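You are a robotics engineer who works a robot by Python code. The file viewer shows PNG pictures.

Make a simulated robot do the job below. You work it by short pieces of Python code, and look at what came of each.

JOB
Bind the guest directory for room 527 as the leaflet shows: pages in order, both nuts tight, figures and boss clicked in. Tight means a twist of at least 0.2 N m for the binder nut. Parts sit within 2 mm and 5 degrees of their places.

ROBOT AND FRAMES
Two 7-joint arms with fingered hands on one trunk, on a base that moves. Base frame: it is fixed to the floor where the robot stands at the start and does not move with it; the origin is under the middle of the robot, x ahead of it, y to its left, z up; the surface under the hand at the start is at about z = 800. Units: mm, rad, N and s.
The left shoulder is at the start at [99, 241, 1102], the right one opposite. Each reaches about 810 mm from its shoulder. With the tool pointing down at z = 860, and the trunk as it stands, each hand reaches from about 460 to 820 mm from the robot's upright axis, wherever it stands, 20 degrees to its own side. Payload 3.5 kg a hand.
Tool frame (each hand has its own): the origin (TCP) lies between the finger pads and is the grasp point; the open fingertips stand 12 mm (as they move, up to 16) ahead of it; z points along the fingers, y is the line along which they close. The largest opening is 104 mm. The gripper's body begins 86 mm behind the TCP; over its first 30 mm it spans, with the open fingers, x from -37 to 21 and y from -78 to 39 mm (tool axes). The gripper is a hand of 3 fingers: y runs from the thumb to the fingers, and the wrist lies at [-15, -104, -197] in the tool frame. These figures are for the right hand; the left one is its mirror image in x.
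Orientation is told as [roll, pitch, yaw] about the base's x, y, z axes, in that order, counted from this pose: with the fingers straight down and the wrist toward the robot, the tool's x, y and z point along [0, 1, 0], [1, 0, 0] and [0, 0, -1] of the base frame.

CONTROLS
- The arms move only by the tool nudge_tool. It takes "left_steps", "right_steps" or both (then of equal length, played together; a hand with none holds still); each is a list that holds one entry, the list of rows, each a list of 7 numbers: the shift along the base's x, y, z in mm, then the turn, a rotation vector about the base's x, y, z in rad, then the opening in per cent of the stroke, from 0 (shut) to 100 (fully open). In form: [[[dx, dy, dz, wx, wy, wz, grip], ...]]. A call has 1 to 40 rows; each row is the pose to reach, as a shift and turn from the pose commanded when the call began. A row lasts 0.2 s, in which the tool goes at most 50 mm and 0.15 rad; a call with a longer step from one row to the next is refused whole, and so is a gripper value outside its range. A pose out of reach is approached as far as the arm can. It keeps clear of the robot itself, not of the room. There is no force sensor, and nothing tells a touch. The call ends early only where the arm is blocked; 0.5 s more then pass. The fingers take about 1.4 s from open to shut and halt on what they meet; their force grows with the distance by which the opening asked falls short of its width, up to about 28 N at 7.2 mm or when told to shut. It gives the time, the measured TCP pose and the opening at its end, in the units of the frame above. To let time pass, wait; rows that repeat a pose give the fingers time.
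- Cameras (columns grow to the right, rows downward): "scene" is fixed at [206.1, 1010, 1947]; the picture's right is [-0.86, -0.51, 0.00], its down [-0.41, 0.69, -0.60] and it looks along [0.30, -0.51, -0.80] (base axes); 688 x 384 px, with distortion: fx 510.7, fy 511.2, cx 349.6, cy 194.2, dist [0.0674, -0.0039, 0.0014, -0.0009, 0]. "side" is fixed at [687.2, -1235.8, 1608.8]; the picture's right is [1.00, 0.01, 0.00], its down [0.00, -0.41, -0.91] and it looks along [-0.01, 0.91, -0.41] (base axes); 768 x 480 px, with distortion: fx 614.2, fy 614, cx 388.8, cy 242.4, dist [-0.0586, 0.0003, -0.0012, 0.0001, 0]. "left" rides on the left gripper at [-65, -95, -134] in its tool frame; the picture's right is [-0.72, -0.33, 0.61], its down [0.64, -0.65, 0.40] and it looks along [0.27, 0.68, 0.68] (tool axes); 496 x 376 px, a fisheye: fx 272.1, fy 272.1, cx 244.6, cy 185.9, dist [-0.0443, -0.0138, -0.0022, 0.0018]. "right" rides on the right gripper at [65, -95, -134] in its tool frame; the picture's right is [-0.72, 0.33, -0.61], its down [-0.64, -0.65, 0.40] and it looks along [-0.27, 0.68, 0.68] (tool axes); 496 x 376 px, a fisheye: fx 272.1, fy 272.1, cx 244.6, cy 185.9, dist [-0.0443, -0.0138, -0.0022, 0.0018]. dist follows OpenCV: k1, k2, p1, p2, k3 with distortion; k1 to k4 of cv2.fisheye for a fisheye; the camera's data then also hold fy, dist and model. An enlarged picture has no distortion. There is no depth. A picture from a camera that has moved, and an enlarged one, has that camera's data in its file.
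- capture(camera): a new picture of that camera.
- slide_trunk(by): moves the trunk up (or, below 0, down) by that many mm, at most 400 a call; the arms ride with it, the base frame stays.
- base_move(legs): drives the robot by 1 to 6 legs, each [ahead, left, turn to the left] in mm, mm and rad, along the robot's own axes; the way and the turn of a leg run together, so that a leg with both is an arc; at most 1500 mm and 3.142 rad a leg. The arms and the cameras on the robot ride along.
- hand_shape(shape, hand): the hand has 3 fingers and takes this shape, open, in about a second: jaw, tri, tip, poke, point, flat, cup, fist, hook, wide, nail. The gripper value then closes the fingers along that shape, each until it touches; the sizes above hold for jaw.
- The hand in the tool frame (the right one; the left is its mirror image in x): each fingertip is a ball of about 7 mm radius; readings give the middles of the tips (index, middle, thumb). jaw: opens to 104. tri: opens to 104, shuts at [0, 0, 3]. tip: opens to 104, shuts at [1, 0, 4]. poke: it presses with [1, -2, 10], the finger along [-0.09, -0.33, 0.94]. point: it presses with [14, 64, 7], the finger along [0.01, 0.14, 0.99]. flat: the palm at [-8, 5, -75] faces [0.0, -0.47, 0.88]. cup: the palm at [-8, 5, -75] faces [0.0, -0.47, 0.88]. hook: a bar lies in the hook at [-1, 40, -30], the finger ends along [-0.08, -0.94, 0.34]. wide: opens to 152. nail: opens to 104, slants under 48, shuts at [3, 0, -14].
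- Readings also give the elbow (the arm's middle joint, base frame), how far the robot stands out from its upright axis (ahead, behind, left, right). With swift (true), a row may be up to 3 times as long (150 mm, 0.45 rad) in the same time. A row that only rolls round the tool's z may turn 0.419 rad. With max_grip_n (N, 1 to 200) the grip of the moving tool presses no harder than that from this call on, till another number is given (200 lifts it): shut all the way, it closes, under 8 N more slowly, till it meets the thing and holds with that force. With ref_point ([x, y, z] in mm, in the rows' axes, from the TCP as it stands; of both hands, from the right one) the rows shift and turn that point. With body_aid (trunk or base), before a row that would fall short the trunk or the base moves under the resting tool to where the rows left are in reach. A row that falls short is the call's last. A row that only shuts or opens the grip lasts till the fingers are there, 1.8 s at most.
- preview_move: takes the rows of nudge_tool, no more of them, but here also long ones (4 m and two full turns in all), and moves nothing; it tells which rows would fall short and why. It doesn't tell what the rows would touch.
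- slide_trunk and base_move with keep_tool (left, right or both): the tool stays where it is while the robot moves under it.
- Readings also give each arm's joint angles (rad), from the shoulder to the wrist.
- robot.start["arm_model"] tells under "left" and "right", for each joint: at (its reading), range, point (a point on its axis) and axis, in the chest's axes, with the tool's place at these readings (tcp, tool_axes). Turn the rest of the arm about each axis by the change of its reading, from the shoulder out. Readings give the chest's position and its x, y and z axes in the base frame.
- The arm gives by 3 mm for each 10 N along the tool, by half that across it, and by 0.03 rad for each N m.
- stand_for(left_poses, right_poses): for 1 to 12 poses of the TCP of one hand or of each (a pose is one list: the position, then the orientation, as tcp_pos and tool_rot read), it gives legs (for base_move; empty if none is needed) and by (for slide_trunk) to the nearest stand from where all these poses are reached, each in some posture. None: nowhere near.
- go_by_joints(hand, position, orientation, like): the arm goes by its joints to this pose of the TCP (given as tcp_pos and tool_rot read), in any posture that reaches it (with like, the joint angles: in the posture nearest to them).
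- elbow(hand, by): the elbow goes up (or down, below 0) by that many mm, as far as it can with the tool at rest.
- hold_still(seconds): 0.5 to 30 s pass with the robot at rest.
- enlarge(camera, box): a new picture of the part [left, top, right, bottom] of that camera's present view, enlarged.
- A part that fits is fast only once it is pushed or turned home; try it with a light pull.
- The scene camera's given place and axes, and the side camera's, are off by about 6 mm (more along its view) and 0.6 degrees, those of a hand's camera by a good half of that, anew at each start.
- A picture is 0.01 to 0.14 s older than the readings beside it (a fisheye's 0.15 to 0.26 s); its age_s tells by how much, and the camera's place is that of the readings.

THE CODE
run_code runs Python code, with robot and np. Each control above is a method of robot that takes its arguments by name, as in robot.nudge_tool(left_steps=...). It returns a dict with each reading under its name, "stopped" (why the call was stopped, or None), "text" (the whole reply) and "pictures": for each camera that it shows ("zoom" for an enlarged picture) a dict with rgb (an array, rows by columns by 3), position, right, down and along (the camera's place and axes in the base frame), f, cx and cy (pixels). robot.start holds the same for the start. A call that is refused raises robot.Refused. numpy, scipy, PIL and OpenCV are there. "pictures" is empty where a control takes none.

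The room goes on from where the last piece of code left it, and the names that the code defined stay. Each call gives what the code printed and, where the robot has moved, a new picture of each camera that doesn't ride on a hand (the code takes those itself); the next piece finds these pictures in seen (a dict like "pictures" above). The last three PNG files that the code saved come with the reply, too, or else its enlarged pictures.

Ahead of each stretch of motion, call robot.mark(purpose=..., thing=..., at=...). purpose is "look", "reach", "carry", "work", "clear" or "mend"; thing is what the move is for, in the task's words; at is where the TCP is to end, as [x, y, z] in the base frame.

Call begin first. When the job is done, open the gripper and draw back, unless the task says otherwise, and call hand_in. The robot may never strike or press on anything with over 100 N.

Request:
begin()

```text
The code runs in /workdir/runs/start0.
time: 0.0
left_tcp_pos: [434.0, 365.4, 1111.2]
left_tool_rot: [-0.001, -0.001, 0.001]
left_grip_width: 103.6
left_shape: jaw
left_fingertips: [[-5.2, 58.6, 2.5], [11.4, 58.2, 3.8], [-1.0, -58.5, 1.7]]
left_joint angles: [1.456, 1.173, -0.298, 2.098, 1.431, -2.011, 0.67]
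left_elbow: [222.7, 513.7, 1086.5]
right_tcp_pos: [471.4, -6.5, 1033.4]
right_tool_rot: [0.0, -0.001, -0.001]
right_grip_width: 103.6
right_shape: jaw
right_fingertips: [[5.9, 58.3, 2.5], [-10.5, 59.8, 4.2], [0.8, -59.0, 1.6]]
right_joint angles: [1.869, 0.23, -1.199, 1.967, -2.032, 1.96, -1.604]
right_elbow: [396.9, -283.2, 1136.6]
trunk travel left (down, up): [-200.0, 554.0]
robot x, y, heading: [-3.2, 1.1, 0.0]
stands out: [549.0, 240.0, 591.0, 348.0]
chest position: [79.8, -1.0, 1105.3]
chest axes: [[0.9752, 0.0, -0.2213], [0.0, 1.0, 0.0], [0.2213, 0.0, 0.9752]]
at 0 s; pictures: scene, side
```

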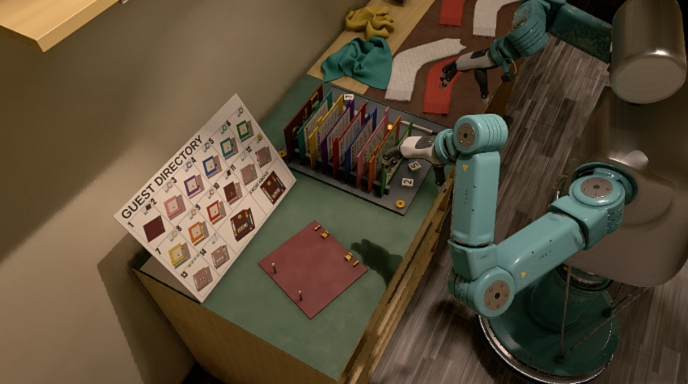

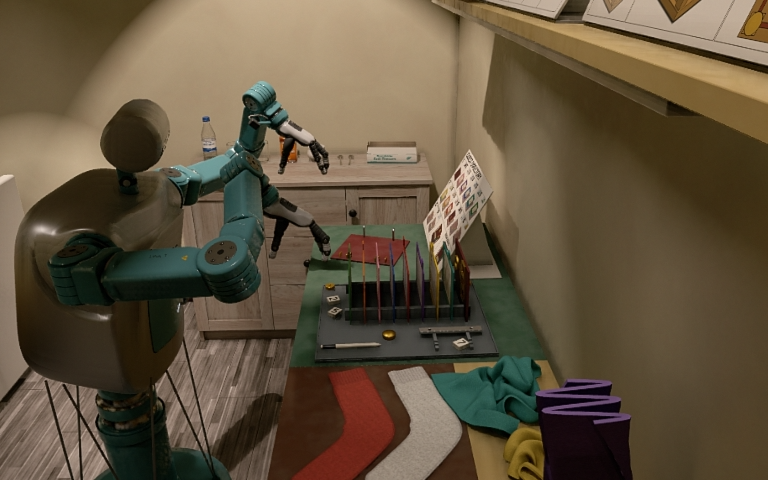

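```python
from PIL import Image
import cv2
def sv(p,name):
    Image.fromarray(p['rgb']).save(name)
r=robot.enlarge(camera='scene',box=[105,85,305,310]); z1=r['pictures']['zoom']; sv(z1,'a.png'); print(r['text']); print({k:v for k,v in z1.items() if k!='rgb'}, z1['rgb'].shape)
r=robot.enlarge(camera='scene',box=[270,70,450,225]); z2=r['pictures']['zoom']; sv(z2,'b.png')
r=robot.enlarge(camera='scene',box=[250,210,380,325]); z3=r['pictures']['zoom']; sv(z3,'c.png')
print(robot.start.keys())
print(robot.start['arm_model'])
```

```text
1.71 times; it has an f, cx and cy of its own
{'position': array([ 206.1, 1010. , 1947. ]), 'right': array([-0.8606, -0.5092,  0.    ]), 'down': array([-0.4091,  0.6914, -0.5955]), 'along': array([ 0.3033, -0.5125, -0.8033]), 'f': 871.7, 'cx': 587.2, 'cy': 185.7, 'age_s': 0.022} (382, 688, 3)
dict_keys(['stopped', 'text', 'time', 'left_tcp_pos', 'left_tool_rot', 'left_grip_width', 'left_shape', 'left_fingertips', 'left_joint angles', 'left_elbow', 'right_tcp_pos', 'right_tool_rot', 'right_grip_width', 'right_shape', 'right_fingertips', 'right_joint angles', 'right_elbow', 'trunk travel left (down, up)', 'robot x, y, heading', 'stands out', 'chest position', 'chest axes', 'pictures', 'arm_model'])
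{'left': {'at': [1.45595, 1.17338, -0.29775, 2.09701, 1.43152, -2.0101, 0.66951], 'range': [[-1.15192, 2.96706], [-0.40143, 2.56563], [-2.56563, 2.56563], [0.03491, 2.51327], [-2.86234, 2.86234], [-2.00713, 2.00713], [-3.00197, 3.00197]], 'point': [[20.0, 173.5, 0.0], [20.0, 240.5, 0.0], [54.8, 324.0, -4.0], [146.8, 515.4, 13.0], [173.8, 486.6, 97.9], [199.1, 380.3, 252.5], [241.1, 380.4, 217.0]], 'axis': [[0.0, -1.0, 0.0], [0.1146, 0.0, 0.9934], [-0.3844, -0.9221, 0.0443], [0.8421, -0.3699, -0.3925], [-0.134, 0.5614, -0.8166], [-0.4005, -0.7845, -0.4735], [-0.7634, -0.0002, 0.6459]], 'slides': [False, False, False, False, False, False, False], 'tcp': [344.6, 365.3, 83.3], 'tool_axes': [[-0.0005, 1.0, -0.0003], [0.9753, 0.0005, 0.221], [0.221, -0.0002, -0.9753]]}, 'right': {'at': [1.86942, 0.23091, -1.19887, 1.96699, -2.03104, 1.95931, -1.60343], 'range': [[-1.15192, 2.96706], [-0.40143, 2.56563], [-2.56563, 2.56563], [0.03491, 2.51327], [-2.86234, 2.86234], [-2.00713, 2.00713], [-3.00197, 3.00197]], 'point': [[20.0, -173.5, 0.0], [20.0, -240.5, 0.0], [104.2, -261.2, 25.9], [303.4, -283.5, 98.2], [305.1, -197.1, 134.2], [254.0, -22.0, 184.9], [296.0, -22.0, 149.3]], 'axis': [[0.0, -1.0, 0.0], [0.2942, 0.0, -0.9557], [0.9304, -0.2289, 0.2864], [-0.3536, -0.3538, 0.8659], [-0.2697, 0.925, 0.2678], [-0.6454, 0.0328, -0.7632], [0.7636, -0.0001, -0.6457]], 'slides': [False, False, False, False, False, False, False], 'tcp': [399.5, -6.9, 15.6], 'tool_axes': [[0.0001, 1.0, 0.0001], [0.9752, -0.0001, 0.2212], [0.2212, 0.0, -0.9752]]}}
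at 0 s; pictures: a.png, b.png, c.png
```

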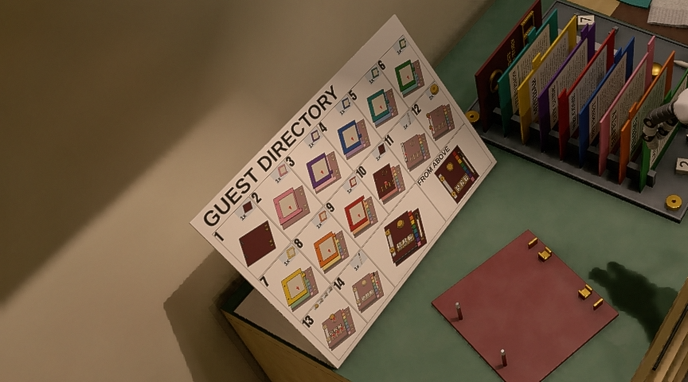

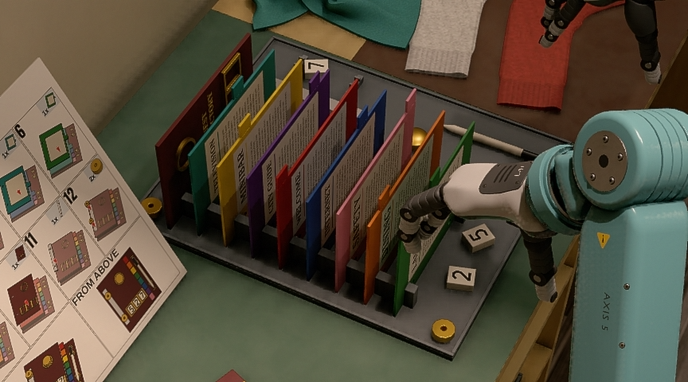

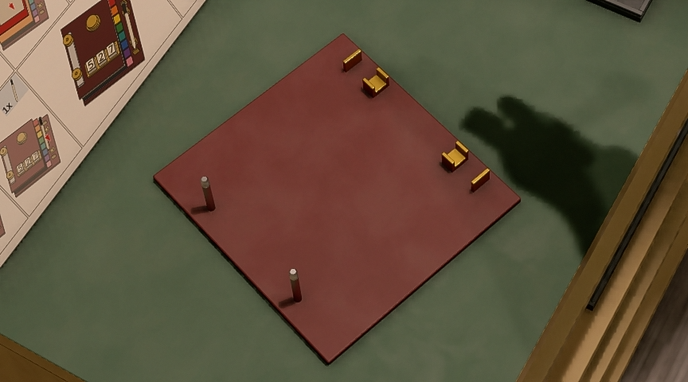

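```python
S=robot.start['pictures']
for k,p in S.items(): print(k,{a:b for a,b in p.items() if a!='rgb'})
def mosaic(cam,box,scale=6):
    W,H={'scene':(688,384),'side':(768,480),'left':(496,376),'right':(496,376)}[cam]
    bw,bh=W/scale,H/scale
    x0,y0,x1,y1=box
    nx=int(np.ceil((x1-x0)/(bw*0.85))); ny=int(np.ceil((y1-y0)/(bh*0.85)))
    out=[]
    for cy in (np.linspace(y0+bh/2,y1-bh/2,ny) if ny>1 else [(y0+y1)/2]):
        for cx in (np.linspace(x0+bw/2,x1-bw/2,nx) if nx>1 else [(x0+x1)/2]):
            b=[int(round(v)) for v in (cx-bw/2,cy-bh/2,cx+bw/2,cy+bh/2)]
            out.append(robot.enlarge(camera=cam,box=b)['pictures']['zoom'])
    return out
def proj(p,P):
    P=np.asarray(P,float); d=P-p['position']
    z=d@p['along']; 
    return np.stack([p['cx']+p['f']*(d@p['right'])/z, p['cy']+p['f']*(d@p['down'])/z],-1)
def ray(p,u,v):
    d=p['along']+p['right']*(u-p['cx'])/p['f']+p['down']*(v-p['cy'])/p['f']
    return d/np.linalg.norm(d)
def onz(p,u,v,z):
    d=ray(p,u,v); return p['position']+d*(z-p['position'][2])/d[2]
def stitch(tiles):
    f=max(t['f'] for t in tiles)
    ex=[]
    for t in tiles:
        h,w=t['rgb'].shape[:2]; s=f/t['f']
        ex.append([-t['cx']*s,-t['cy']*s,(w-t['cx'])*s,(h-t['cy'])*s])
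    ex=np.array(ex); x0,y0=np.floor(ex[:,:2].min(0)); x1,y1=np.ceil(ex[:,2:].max(0))
    W,H=int(x1-x0),int(y1-y0)
    acc=np.zeros((H,W,3)); wt=np.zeros((H,W))
    for t in tiles:
        s=f/t['f']; M=np.array([[s,0,-t['cx']*s-x0],[0,s,-t['cy']*s-y0]])
        h,w=t['rgb'].shape[:2]
        ww=np.minimum.outer(np.minimum(np.arange(h)+1,h-np.arange(h)),np.minimum(np.arange(w)+1,w-np.arange(w))).astype(np.float32)
        a=cv2.warpAffine(t['rgb'].astype(np.float32),M,(W,H),flags=cv2.INTER_CUBIC,borderMode=cv2.BORDER_REPLICATE); w2=cv2.warpAffine(ww,M,(W,H))
        acc+=a*w2[...,None]; wt+=w2
    img=np.clip(acc/np.maximum(wt,1e-6)[...,None],0,255).astype(np.uint8)
    q=dict(tiles[0]); q.update(rgb=img,f=f,cx=-x0,cy=-y0); return q
T=mosaic('scene',[105,85,305,310]); print(len(T),[(t['f'],t['cx'],t['cy'],t['rgb'].shape) for t in T][:3])
LF=stitch(T); sv(LF,'a.png'); print(LF['rgb'].shape)
```

```text
scene {'position': array([ 206.1, 1010. , 1947. ]), 'right': array([-0.8606, -0.5092,  0.    ]), 'down': array([-0.4091,  0.6914, -0.5955]), 'along': array([ 0.3033, -0.5125, -0.8033]), 'f': 510.7, 'cx': 349.6, 'cy': 194.2, 'fy': 511.2, 'dist': array([ 0.0674, -0.0039,  0.0014, -0.0009,  0.    ]), 'model': 'radial', 'age_s': 0.022}
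right {'position': array([ 378.3,   58. , 1167. ]), 'right': array([ 0.3256, -0.7197,  0.6132]), 'down': array([-0.6531, -0.6401, -0.4046]), 'along': array([ 0.6837, -0.2687, -0.6785]), 'f': 272.1, 'cx': 244.6, 'cy': 185.9, 'fy': 272.1, 'dist': array([-0.0443, -0.0138, -0.0022,  0.0018]), 'model': 'fisheye', 'age_s': 0.207}
left {'position': array([ 339.5,  299.8, 1244.6]), 'right': array([-0.3271, -0.7195, -0.6126]), 'down': array([-0.652 ,  0.641 , -0.4048]), 'along': array([ 0.684 ,  0.267 , -0.6789]), 'f': 272.1, 'cx': 244.6, 'cy': 185.9, 'fy': 272.1, 'dist': array([-0.0443, -0.0138, -0.0022,  0.0018]), 'model': 'fisheye', 'age_s': 0.255}
side {'position': array([  687.2, -1235.8,  1608.8]), 'right': array([1.    , 0.0094, 0.    ]), 'down': array([ 0.0038, -0.4085, -0.9127]), 'along': array([-0.0086,  0.9127, -0.4085]), 'f': 614.2, 'cx': 388.8, 'cy': 242.4, 'fy': 614.0, 'dist': array([-0.0586,  0.0003, -0.0012,  0.0001,  0.    ]), 'model': 'radial', 'age_s': 0.029}
15 [(3059.8, 1450.3, 649.5, (382, 688, 3)), (3056.0, 1200.9, 650.1, (382, 688, 3)), (3052.1, 950.0, 650.2, (382, 688, 3))]
(1348, 1193, 3)
at 0 s; pictures: a.png
```

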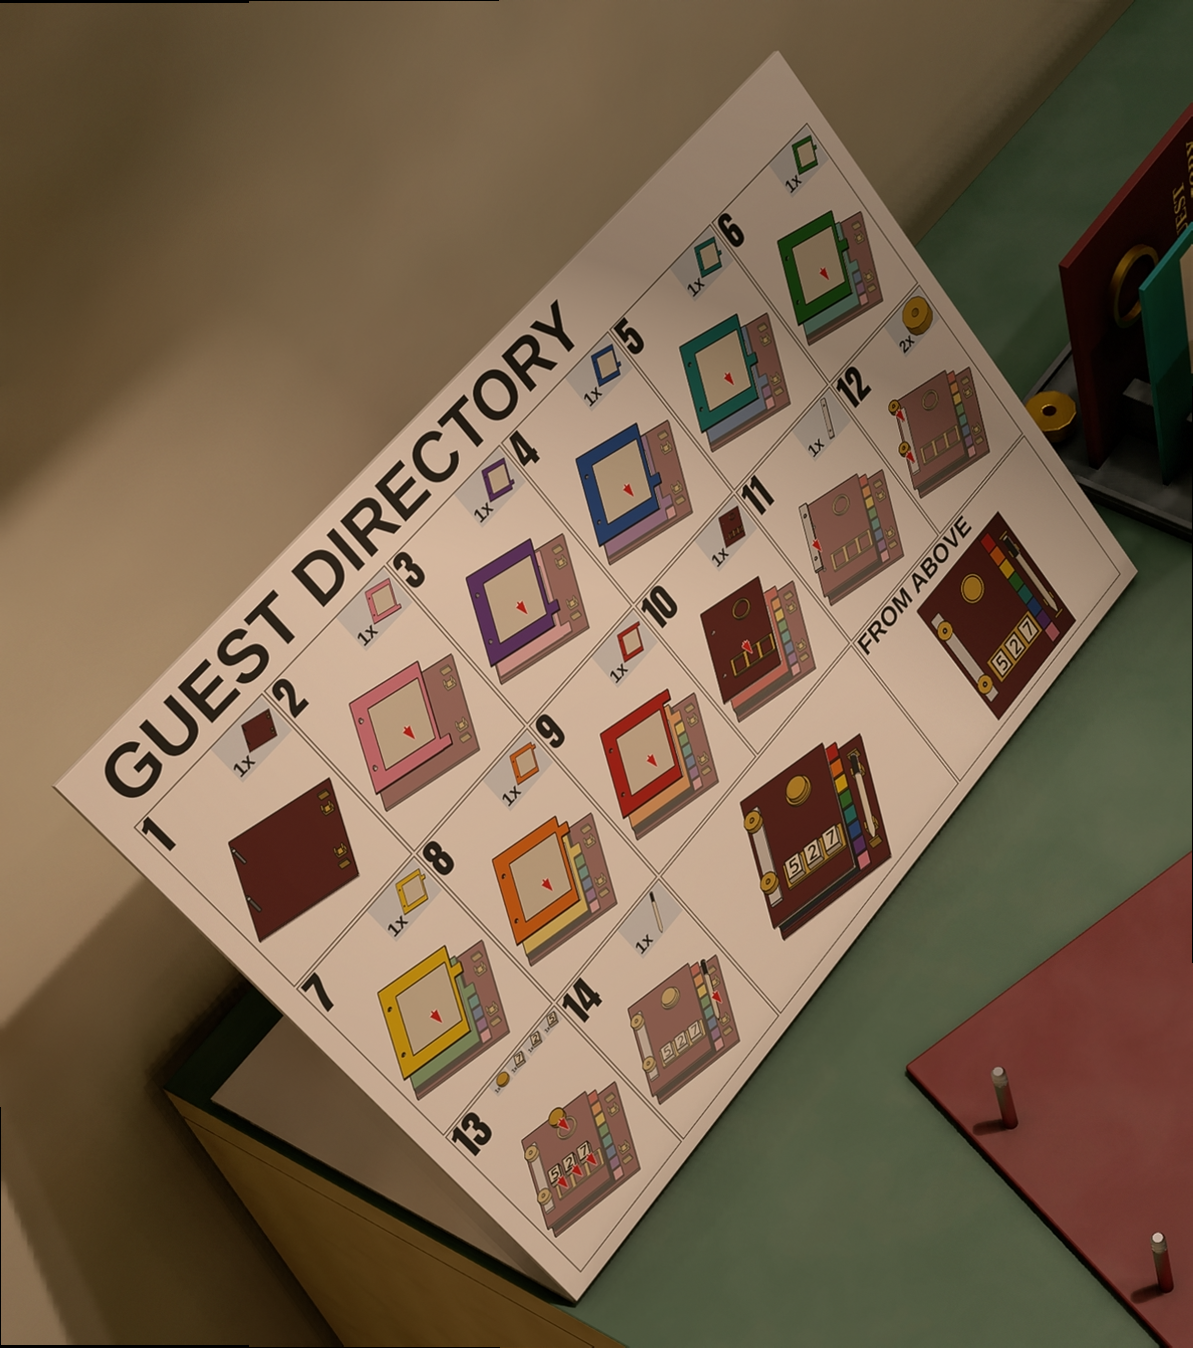

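```python
src=np.float32([[54,786],[778,51],[1137,572],[577,1301]]); dst=np.float32([[0,0],[1900,0],[1900,1340],[0,1340]])
img=cv2.warpPerspective(LF['rgb'],cv2.getPerspectiveTransform(src,dst),(1900,1340),flags=cv2.INTER_CUBIC)
Image.fromarray(img).save('a.png')
RK=stitch(mosaic('scene',[272,72,448,222])); sv(RK,'b.png')
SD=stitch(mosaic('side',[300,215,510,370])); sv(SD,'c.png')
```

```text
at 0 s; pictures: a.png, b.png, c.png
```

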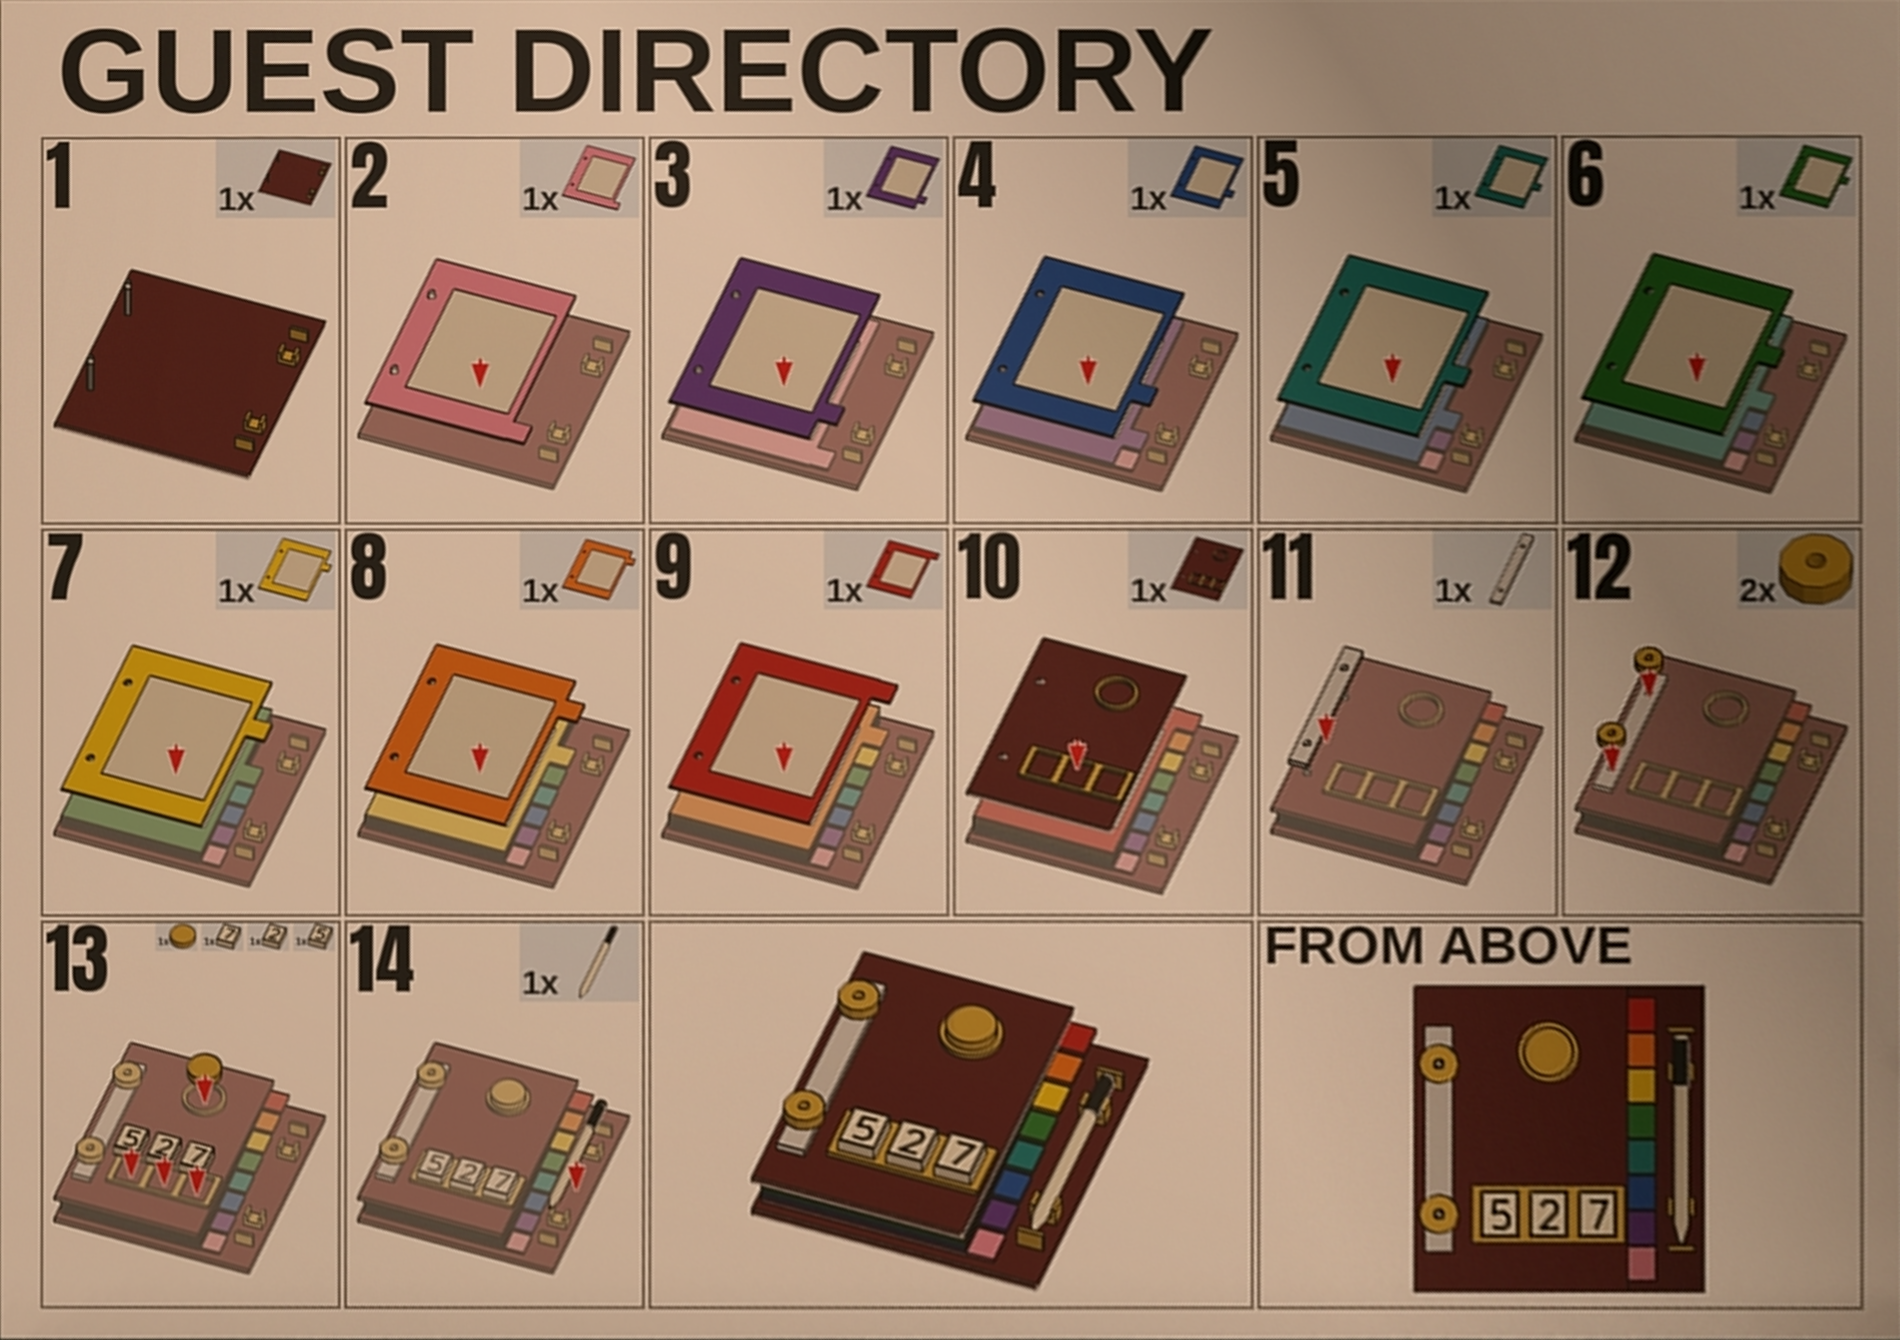

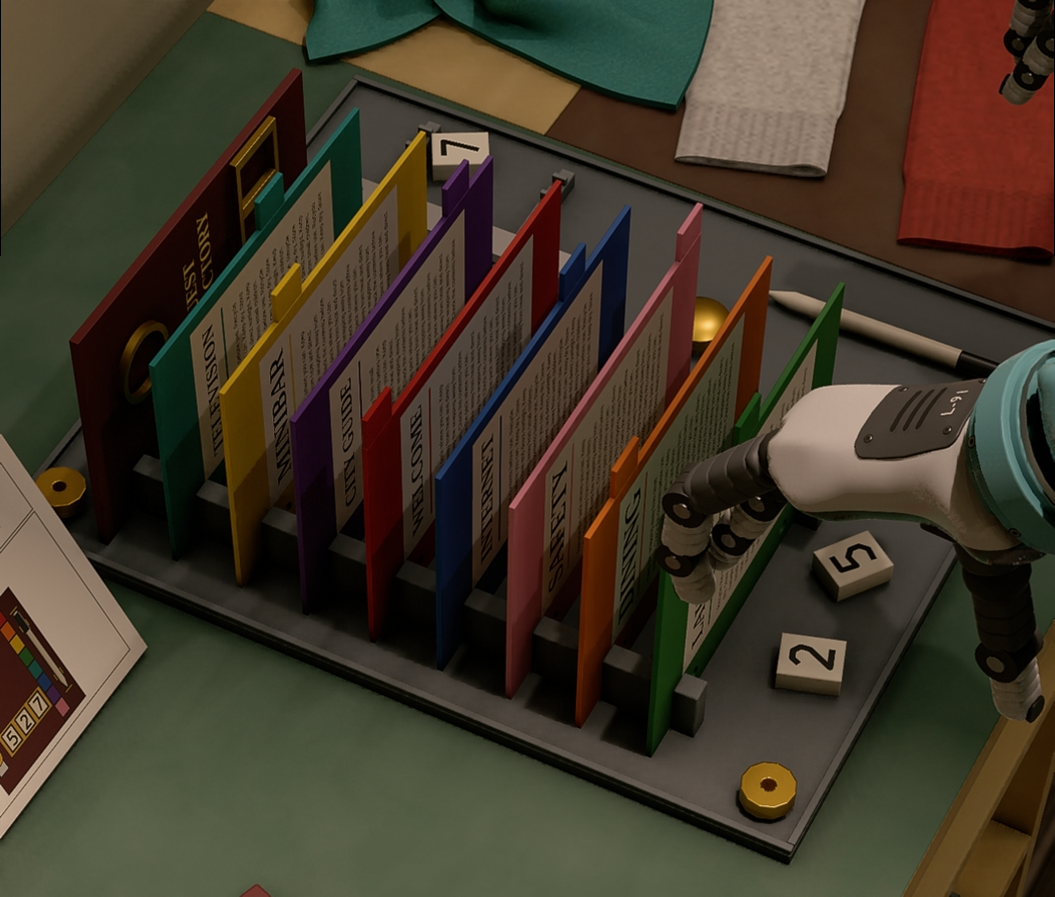

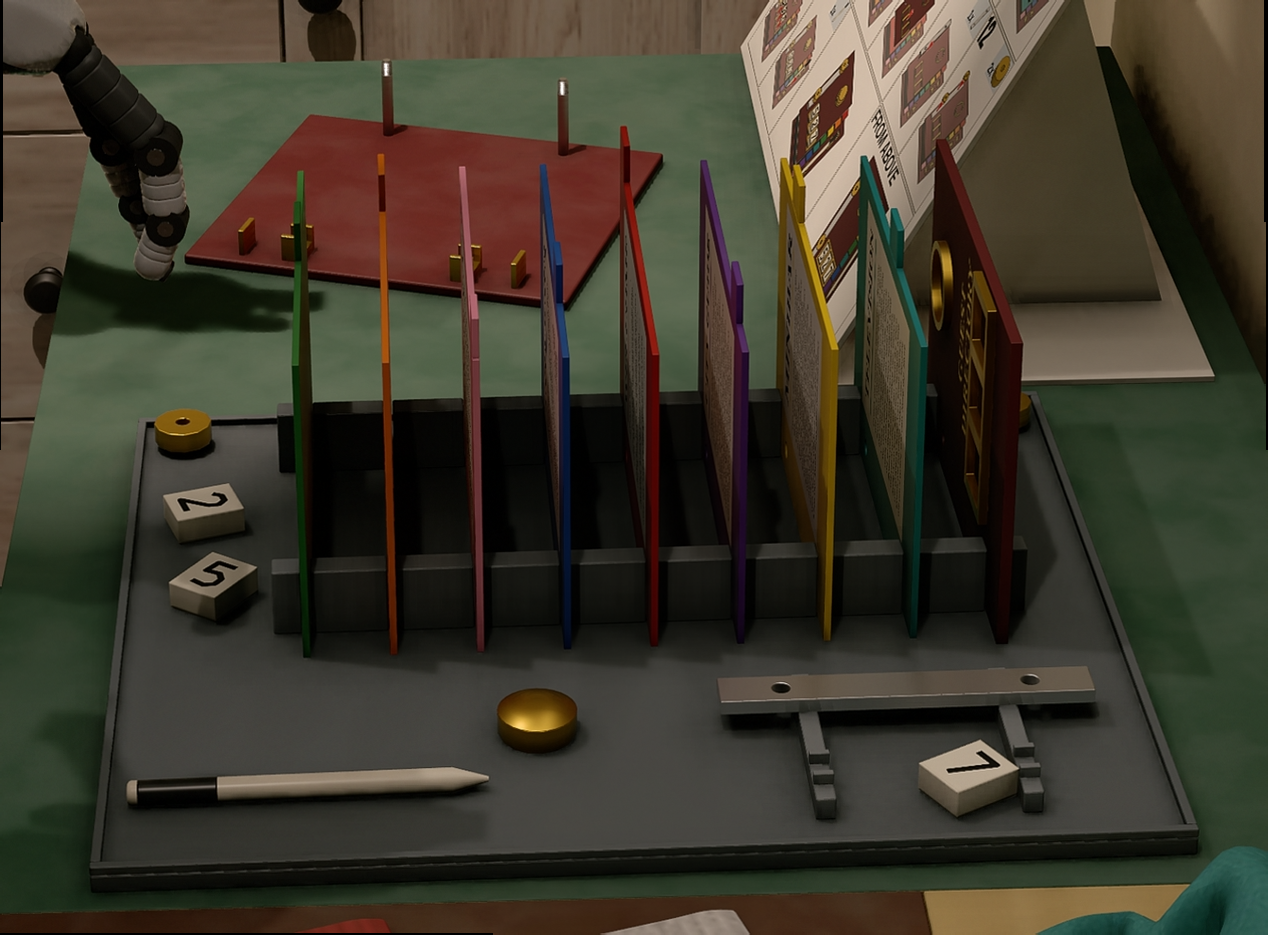

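```python
def up(img,s): return cv2.resize(img,None,fx=s,fy=s,interpolation=cv2.INTER_CUBIC)
Image.fromarray(up(S['left']['rgb'],2)).save('a.png'); Image.fromarray(up(S['right']['rgb'],2)).save('b.png')
BC=stitch(mosaic('scene',[250,210,380,325])); sv(BC,'c.png')
```

```text
at 0 s; pictures: a.png, b.png, c.png
```

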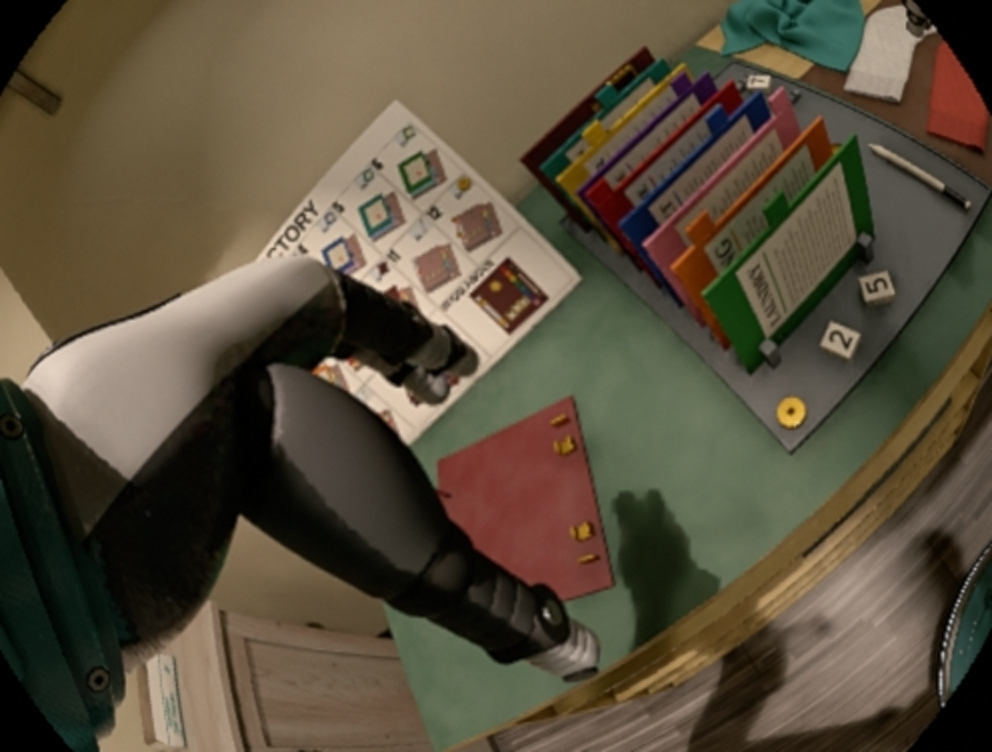

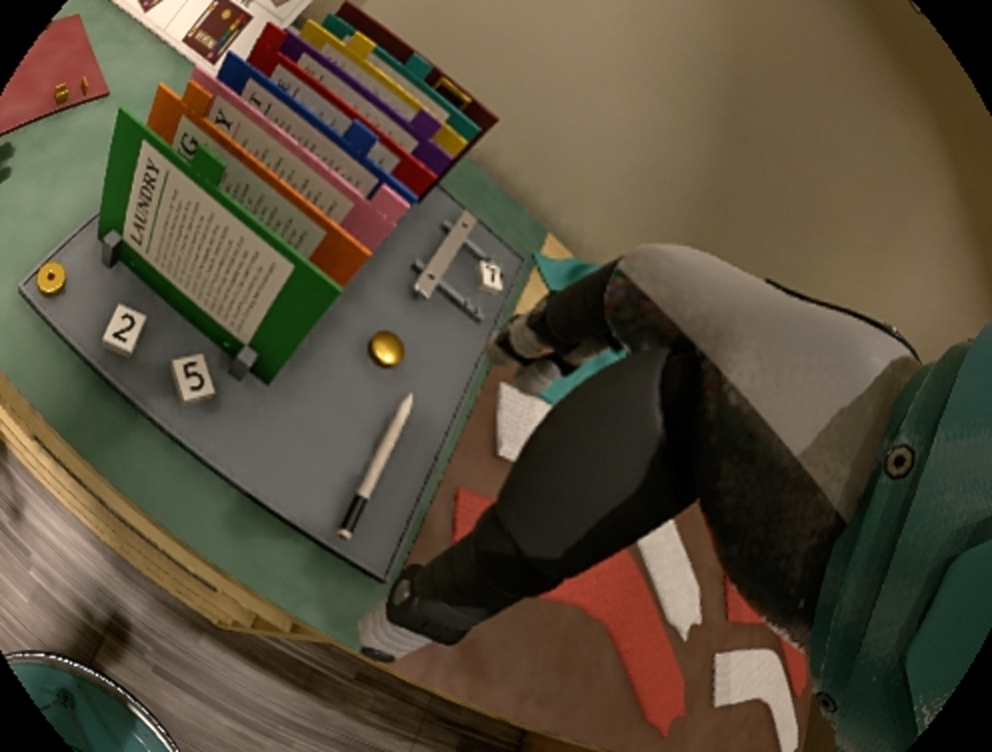

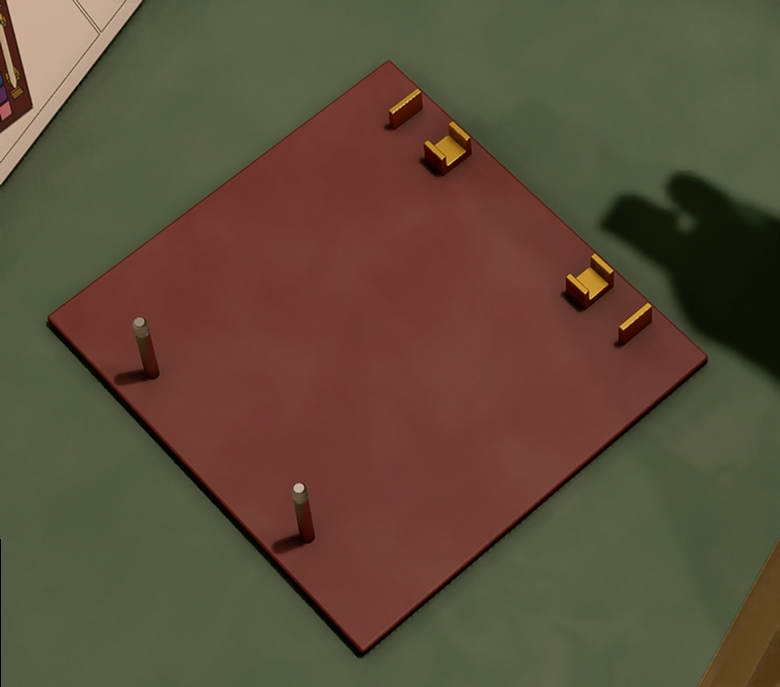

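```python
r=robot.enlarge(camera='left',box=[210,185,320,310]); L0=r['pictures']['zoom']; print({a:b for a,b in L0.items() if a!='rgb'},L0['rgb'].shape); sv(L0,'a.png')
r=robot.enlarge(camera='right',box=[0,0,200,210]); R0=r['pictures']['zoom']; print({a:b for a,b in R0.items() if a!='rgb'},R0['rgb'].shape); sv(R0,'b.png')
r=robot.enlarge(camera='right',box=[170,90,270,170]); R1=r['pictures']['zoom']; print({a:b for a,b in R1.items() if a!='rgb'},R1['rgb'].shape); sv(R1,'c.png')
```

```text
{'position': array([ 339.5,  299.8, 1244.6]), 'right': array([-0.3271, -0.7195, -0.6126]), 'down': array([-0.652 ,  0.641 , -0.4048]), 'along': array([ 0.684 ,  0.267 , -0.6789]), 'f': 958.6, 'cx': 165.1, 'cy': 3.2, 'age_s': 0.255} (496, 496, 3)
{'position': array([ 378.3,   58. , 1167. ]), 'right': array([ 0.3256, -0.7197,  0.6132]), 'down': array([-0.6531, -0.6401, -0.4046]), 'along': array([ 0.6837, -0.2687, -0.6785]), 'f': 217.3, 'cx': 465.8, 'cy': 465.8, 'age_s': 0.207} (496, 496, 3)
{'position': array([ 378.3,   58. , 1167. ]), 'right': array([ 0.3256, -0.7197,  0.6132]), 'down': array([-0.6531, -0.6401, -0.4046]), 'along': array([ 0.6837, -0.2687, -0.6785]), 'f': 1252.5, 'cx': 372.3, 'cy': 523.7, 'age_s': 0.207} (496, 496, 3)
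at 0 s; pictures: a.png, b.png, c.png
```

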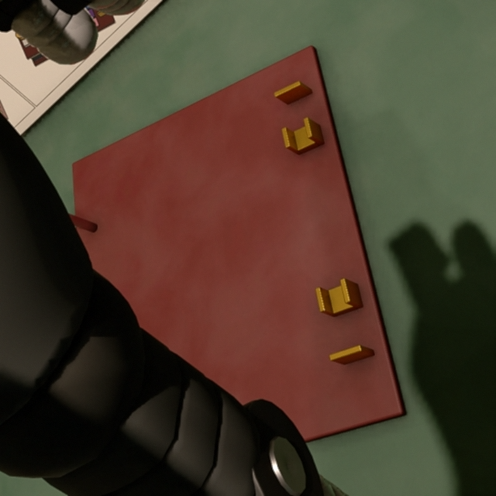

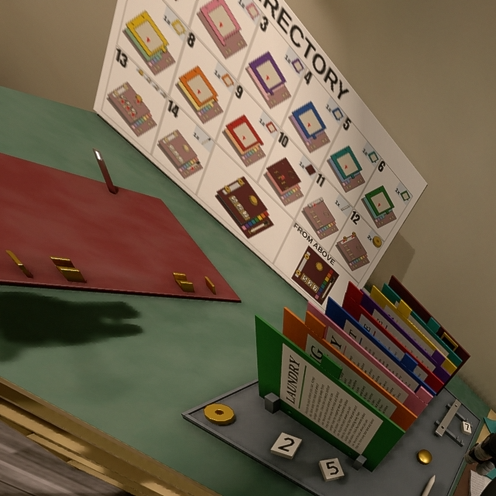

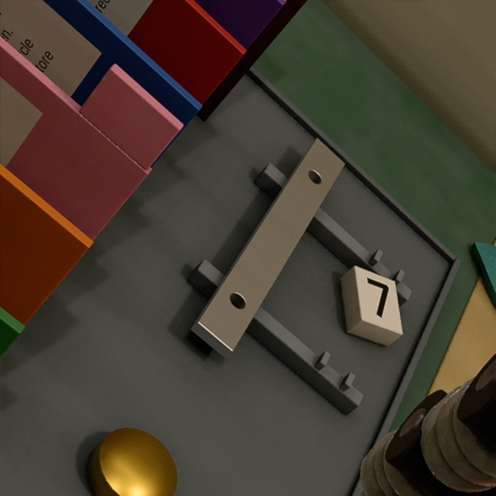

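```python
np.set_printoptions(precision=2,suppress=True,linewidth=160)
def tri(obs):
    A=np.zeros((3,3)); b=np.zeros(3); L=[]
    for p,u,v in obs:
        d=ray(p,u,v); M=np.eye(3)-np.outer(d,d); A+=M; b+=M@p['position']; L.append((M,p['position']))
    X=np.linalg.solve(A,b); return X,np.array([np.linalg.norm(M@(X-o)) for M,o in L])
pts={
'post_near_top':[(BC,298.5,488),(SD,387,61)],
'post_far_top':[(BC,139.5,322),(SD,563,80)],
'bc_near_left':[(BC,361,651),(SD,310,115)],
'bc_far_left':[(BC,48,317),(SD,663,154)],
'bc_far_right':[(BC,389,60),(SD,567,301),(L0,312,46)],
'bc_near_right':[(BC,707,356),(SD,186,257),(L0,403,414)],
'nut1':[(RK,768,784),(SD,183,421)],
'two':[(RK,811,657),(SD,204,501)],
'five':[(RK,853,556),(SD,213,573)],
'seven':[(RK,461,148),(SD,970,764),(R1,377,300)],
'pentip':[(RK,769,294),(SD,489,779)],
'green_R':[(RK,843,283),(SD,296,364)],
'orange_R':[(RK,770,257),(SD,386,363)],
'orange_L':[(RK,587,536),(SD,381,170)],
'pink_L':[(RK,513,507),(SD,462,167)],
'blue_L':[(RK,439,477),(SD,543,166)],
'blue_R':[(RK,628,206),(SD,566,357)],
'red_R':[(RK,559,181),(SD,656,354)],
'purple_L':[(RK,297,420),(SD,703,161)],
'purple_R':[(RK,490,156),(SD,745,352)],
'yel_L':[(RK,224,391),(SD,784,159)],
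'yel_R':[(RK,423,132),(SD,835,350)],
'teal_L':[(RK,153,364),(SD,864,157)],
'teal_R':[(RK,357,108),(SD,923,347)],
'cov_L':[(RK,75,343),(SD,941,140)],
'cov_R':[(RK,298,69),(SD,1016,343)],
'pink_Lbot':[(RK,510,697),(RK,510,697)],
}
for k,o in pts.items():
    if k=='pink_Lbot': continue
    X,e=tri(o); print(k,X,e)
```

```text
post_near_top [584.17 610.37 842.47] [4.87 4.87]
post_far_top [680.44 582.11 843.36] [4.41 4.41]
bc_near_left [538.91 640.16 797.59] [5.11 5.11]
bc_far_left [734.34 582.85 799.56] [4.82 4.82]
bc_far_right [680.87 402.12 800.34] [5.67 6.42 2.35]
bc_near_right [485.21 459.03 797.97] [5.83 7.07 2.93]
nut1 [505.8  245.23 815.93] [6.53 6.53]
two [522.08 170.21 816.41] [6.75 6.75]
five [531.94 106.08 817.87] [6.64 6.64]
seven [836.99 -36.55 820.53] [7.82 5.9  4.58]
pentip [650.66 -37.02 810.12] [7.34 7.34]
green_R [573.6   59.72 940.5 ] [6.51 6.51]
orange_R [609.76  61.32 940.23] [5.97 5.97]
orange_L [599.64 250.78 939.13] [5.01 5.01]
pink_L [635.37 252.91 939.55] [5.22 5.22]
blue_L [671.62 254.27 939.51] [4.95 4.95]
blue_R [681.74  65.48 940.92] [5.41 5.41]
red_R [717.67  67.46 941.29] [5.31 5.31]
purple_L [742.79 257.84 940.32] [5.04 5.04]
purple_R [753.68  69.37 941.45] [4.75 4.75]
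yel_L [779.46 259.91 940.63] [4.49 4.49]
yel_R [789.67  71.21 941.46] [4.71 4.71]
teal_L [815.58 262.39 940.71] [4.14 4.14]
teal_R [825.17  73.32 941.91] [4.41 4.41]
cov_L [850.69 272.37 944.65] [4.1 4.1]
cov_R [861.6   68.33 946.35] [4.27 4.27]
at 0 s; pictures: none, as the robot has not moved
```

```python
from scipy.spatial.transform import Rotation as Rot
from scipy.optimize import least_squares
from PIL import ImageDraw
SZ={'scene':(688,384),'side':(768,480),'left':(496,376),'right':(496,376)}
CAL={c:np.zeros(6) for c in SZ}   # rotvec (cam frame), shift (cam frame)
def axes(p): return np.stack([p['right'],p['down'],p['along']],1)
def orth(R):
    U,_,Vt=np.linalg.svd(R); return U@Vt
def true_pose(p,cal=None):
    c=CAL[p['cam']] if cal is None else cal
    R=orth(axes(p)); return R@Rot.from_rotvec(c[:3]).as_matrix(), p['position']+R@c[3:]
def P2(p,X,cal=None):
    R,o=true_pose(p,cal); d=(np.asarray(X,float)-o)@R
    return np.stack([p['cx']+p['f']*d[...,0]/d[...,2],p['cy']+p['f']*d[...,1]/d[...,2]],-1)
def rawproj(p,X):
    R,o=true_pose(p); d=(np.atleast_2d(X).astype(float)-o)@R
    if p['model']=='fisheye':
        r=np.hypot(d[:,0],d[:,1]); th=np.arctan2(r,d[:,2]); k=p['dist']
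        td=th*(1+k[0]*th**2+k[1]*th**4+k[2]*th**6+k[3]*th**8)
        return np.stack([p['cx']+p['f']*td*d[:,0]/r,p['cy']+p['fy']*td*d[:,1]/r],1)
    K=np.array([[p['f'],0,p['cx']],[0,p['fy'],p['cy']],[0,0,1]])
    return cv2.projectPoints(d,np.zeros(3),np.zeros(3),K,p['dist'])[0][:,0]
def cap(cam):
    p=robot.capture(camera=cam)['pictures'][cam]; p['cam']=cam; return p
def zoom(cam,X,rad,raw=None):
    """enlarged picture around the 3D point X, rad mm each way"""
    raw=raw or cap(cam); R,o=true_pose(raw); X=np.asarray(X,float)
    d=X-o; d/=np.linalg.norm(d); a=np.cross(d,R[:,1]); a/=np.linalg.norm(a); b=np.cross(d,a)
    uv=rawproj(raw,[X+rad*(np.cos(t)*a+np.sin(t)*b) for t in np.arange(8)*np.pi/4])
    W,H=SZ[cam]; lo=np.floor(uv.min(0)); hi=np.ceil(uv.max(0))
    box=[int(max(0,lo[0])),int(max(0,lo[1])),int(min(W,hi[0])),int(min(H,hi[1]))]
    z=robot.enlarge(camera=cam,box=box)['pictures']['zoom']; z['cam']=cam; z['box']=box; return z
def virt(z,X,rad,n=600,upv=(0,0,1)):
    """re-aim picture z at X, upright; keeps a homography back to z"""
    R,o=true_pose(z); d=np.asarray(X,float)-o; D=np.linalg.norm(d); d/=D
    r=np.cross(d,upv); r/=np.linalg.norm(r); dn=np.cross(d,r); Rv=np.stack([r,dn,d],1)
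    f=n/2*D/rad; Kv=np.array([[f,0,n/2],[0,f,n/2],[0,0,1]]); K=np.array([[z['f'],0,z['cx']],[0,z['f'],z['cy']],[0,0,1]])
    H=K@R.T@Rv@np.linalg.inv(Kv)
    img=cv2.warpPerspective(z['rgb'],H,(n,n),flags=cv2.INTER_CUBIC|cv2.WARP_INVERSE_MAP)
    return dict(rgb=img,H=H,src=z)
def back(v,u,w):
    q=v['H']@[u,w,1]; return (v['src'],q[0]/q[2],q[1]/q[2])
def fwd(v,X):
    uv=np.atleast_2d(P2(v['src'],X)); q=np.c_[uv,np.ones(len(uv))]@np.linalg.inv(v['H']).T; return q[:,:2]/q[:,2:]
def RAY(p,u,v):
    R,o=true_pose(p); d=R@np.array([(u-p['cx'])/p['f'],(v-p['cy'])/p['f'],1]); return o,d/np.linalg.norm(d)
def TRI(obs):
    A=np.zeros((3,3)); b=np.zeros(3); L=[]
    for p,u,v in obs:
        o,d=RAY(p,u,v); M=np.eye(3)-np.outer(d,d); A+=M; b+=M@o; L.append((M,o))
    X=np.linalg.solve(A,b); return X,np.array([np.linalg.norm(M@(X-o)) for M,o in L])
def ONZ(p,u,v,z):
    o,d=RAY(p,u,v); return o+d*(z-o[2])/d[2]
def gam(img,g=0.7): return (255*(img/255.)**g).astype(np.uint8)
for p in (LF,RK,BC): p['cam']='scene'
SD['cam']='side'; L0['cam']='left'; R0['cam']='right'; R1['cam']='right'
raw={c:cap(c) for c in SZ}
def big(cam,X,rad,scale=6):
    rw=cap(cam); R,o=true_pose(rw); X=np.asarray(X,float)
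    d=X-o; d/=np.linalg.norm(d); a=np.cross(d,R[:,1]); a/=np.linalg.norm(a); b=np.cross(d,a)
    uv=rawproj(rw,[X+rad*(np.cos(t)*a+np.sin(t)*b) for t in np.arange(8)*np.pi/4])
    W,H=SZ[cam]; lo=np.maximum(uv.min(0),0); hi=np.minimum(uv.max(0),[W,H])
    q=stitch(mosaic(cam,[*lo,*hi],scale)); q['cam']=cam; return q
LT=big('left',[690,130,880],230,4); vL=virt(LT,[690,130,880],260,1300); Image.fromarray(gam(vL['rgb'])).save('a.png')
RT=big('right',[660,110,880],230,4); vR=virt(RT,[660,110,880],260,1300); Image.fromarray(gam(vR['rgb'])).save('b.png')
print(LT['rgb'].shape,RT['rgb'].shape)
```

```text
(2206, 1949, 3) (2771, 2503, 3)
at 0 s; pictures: a.png, b.png
```

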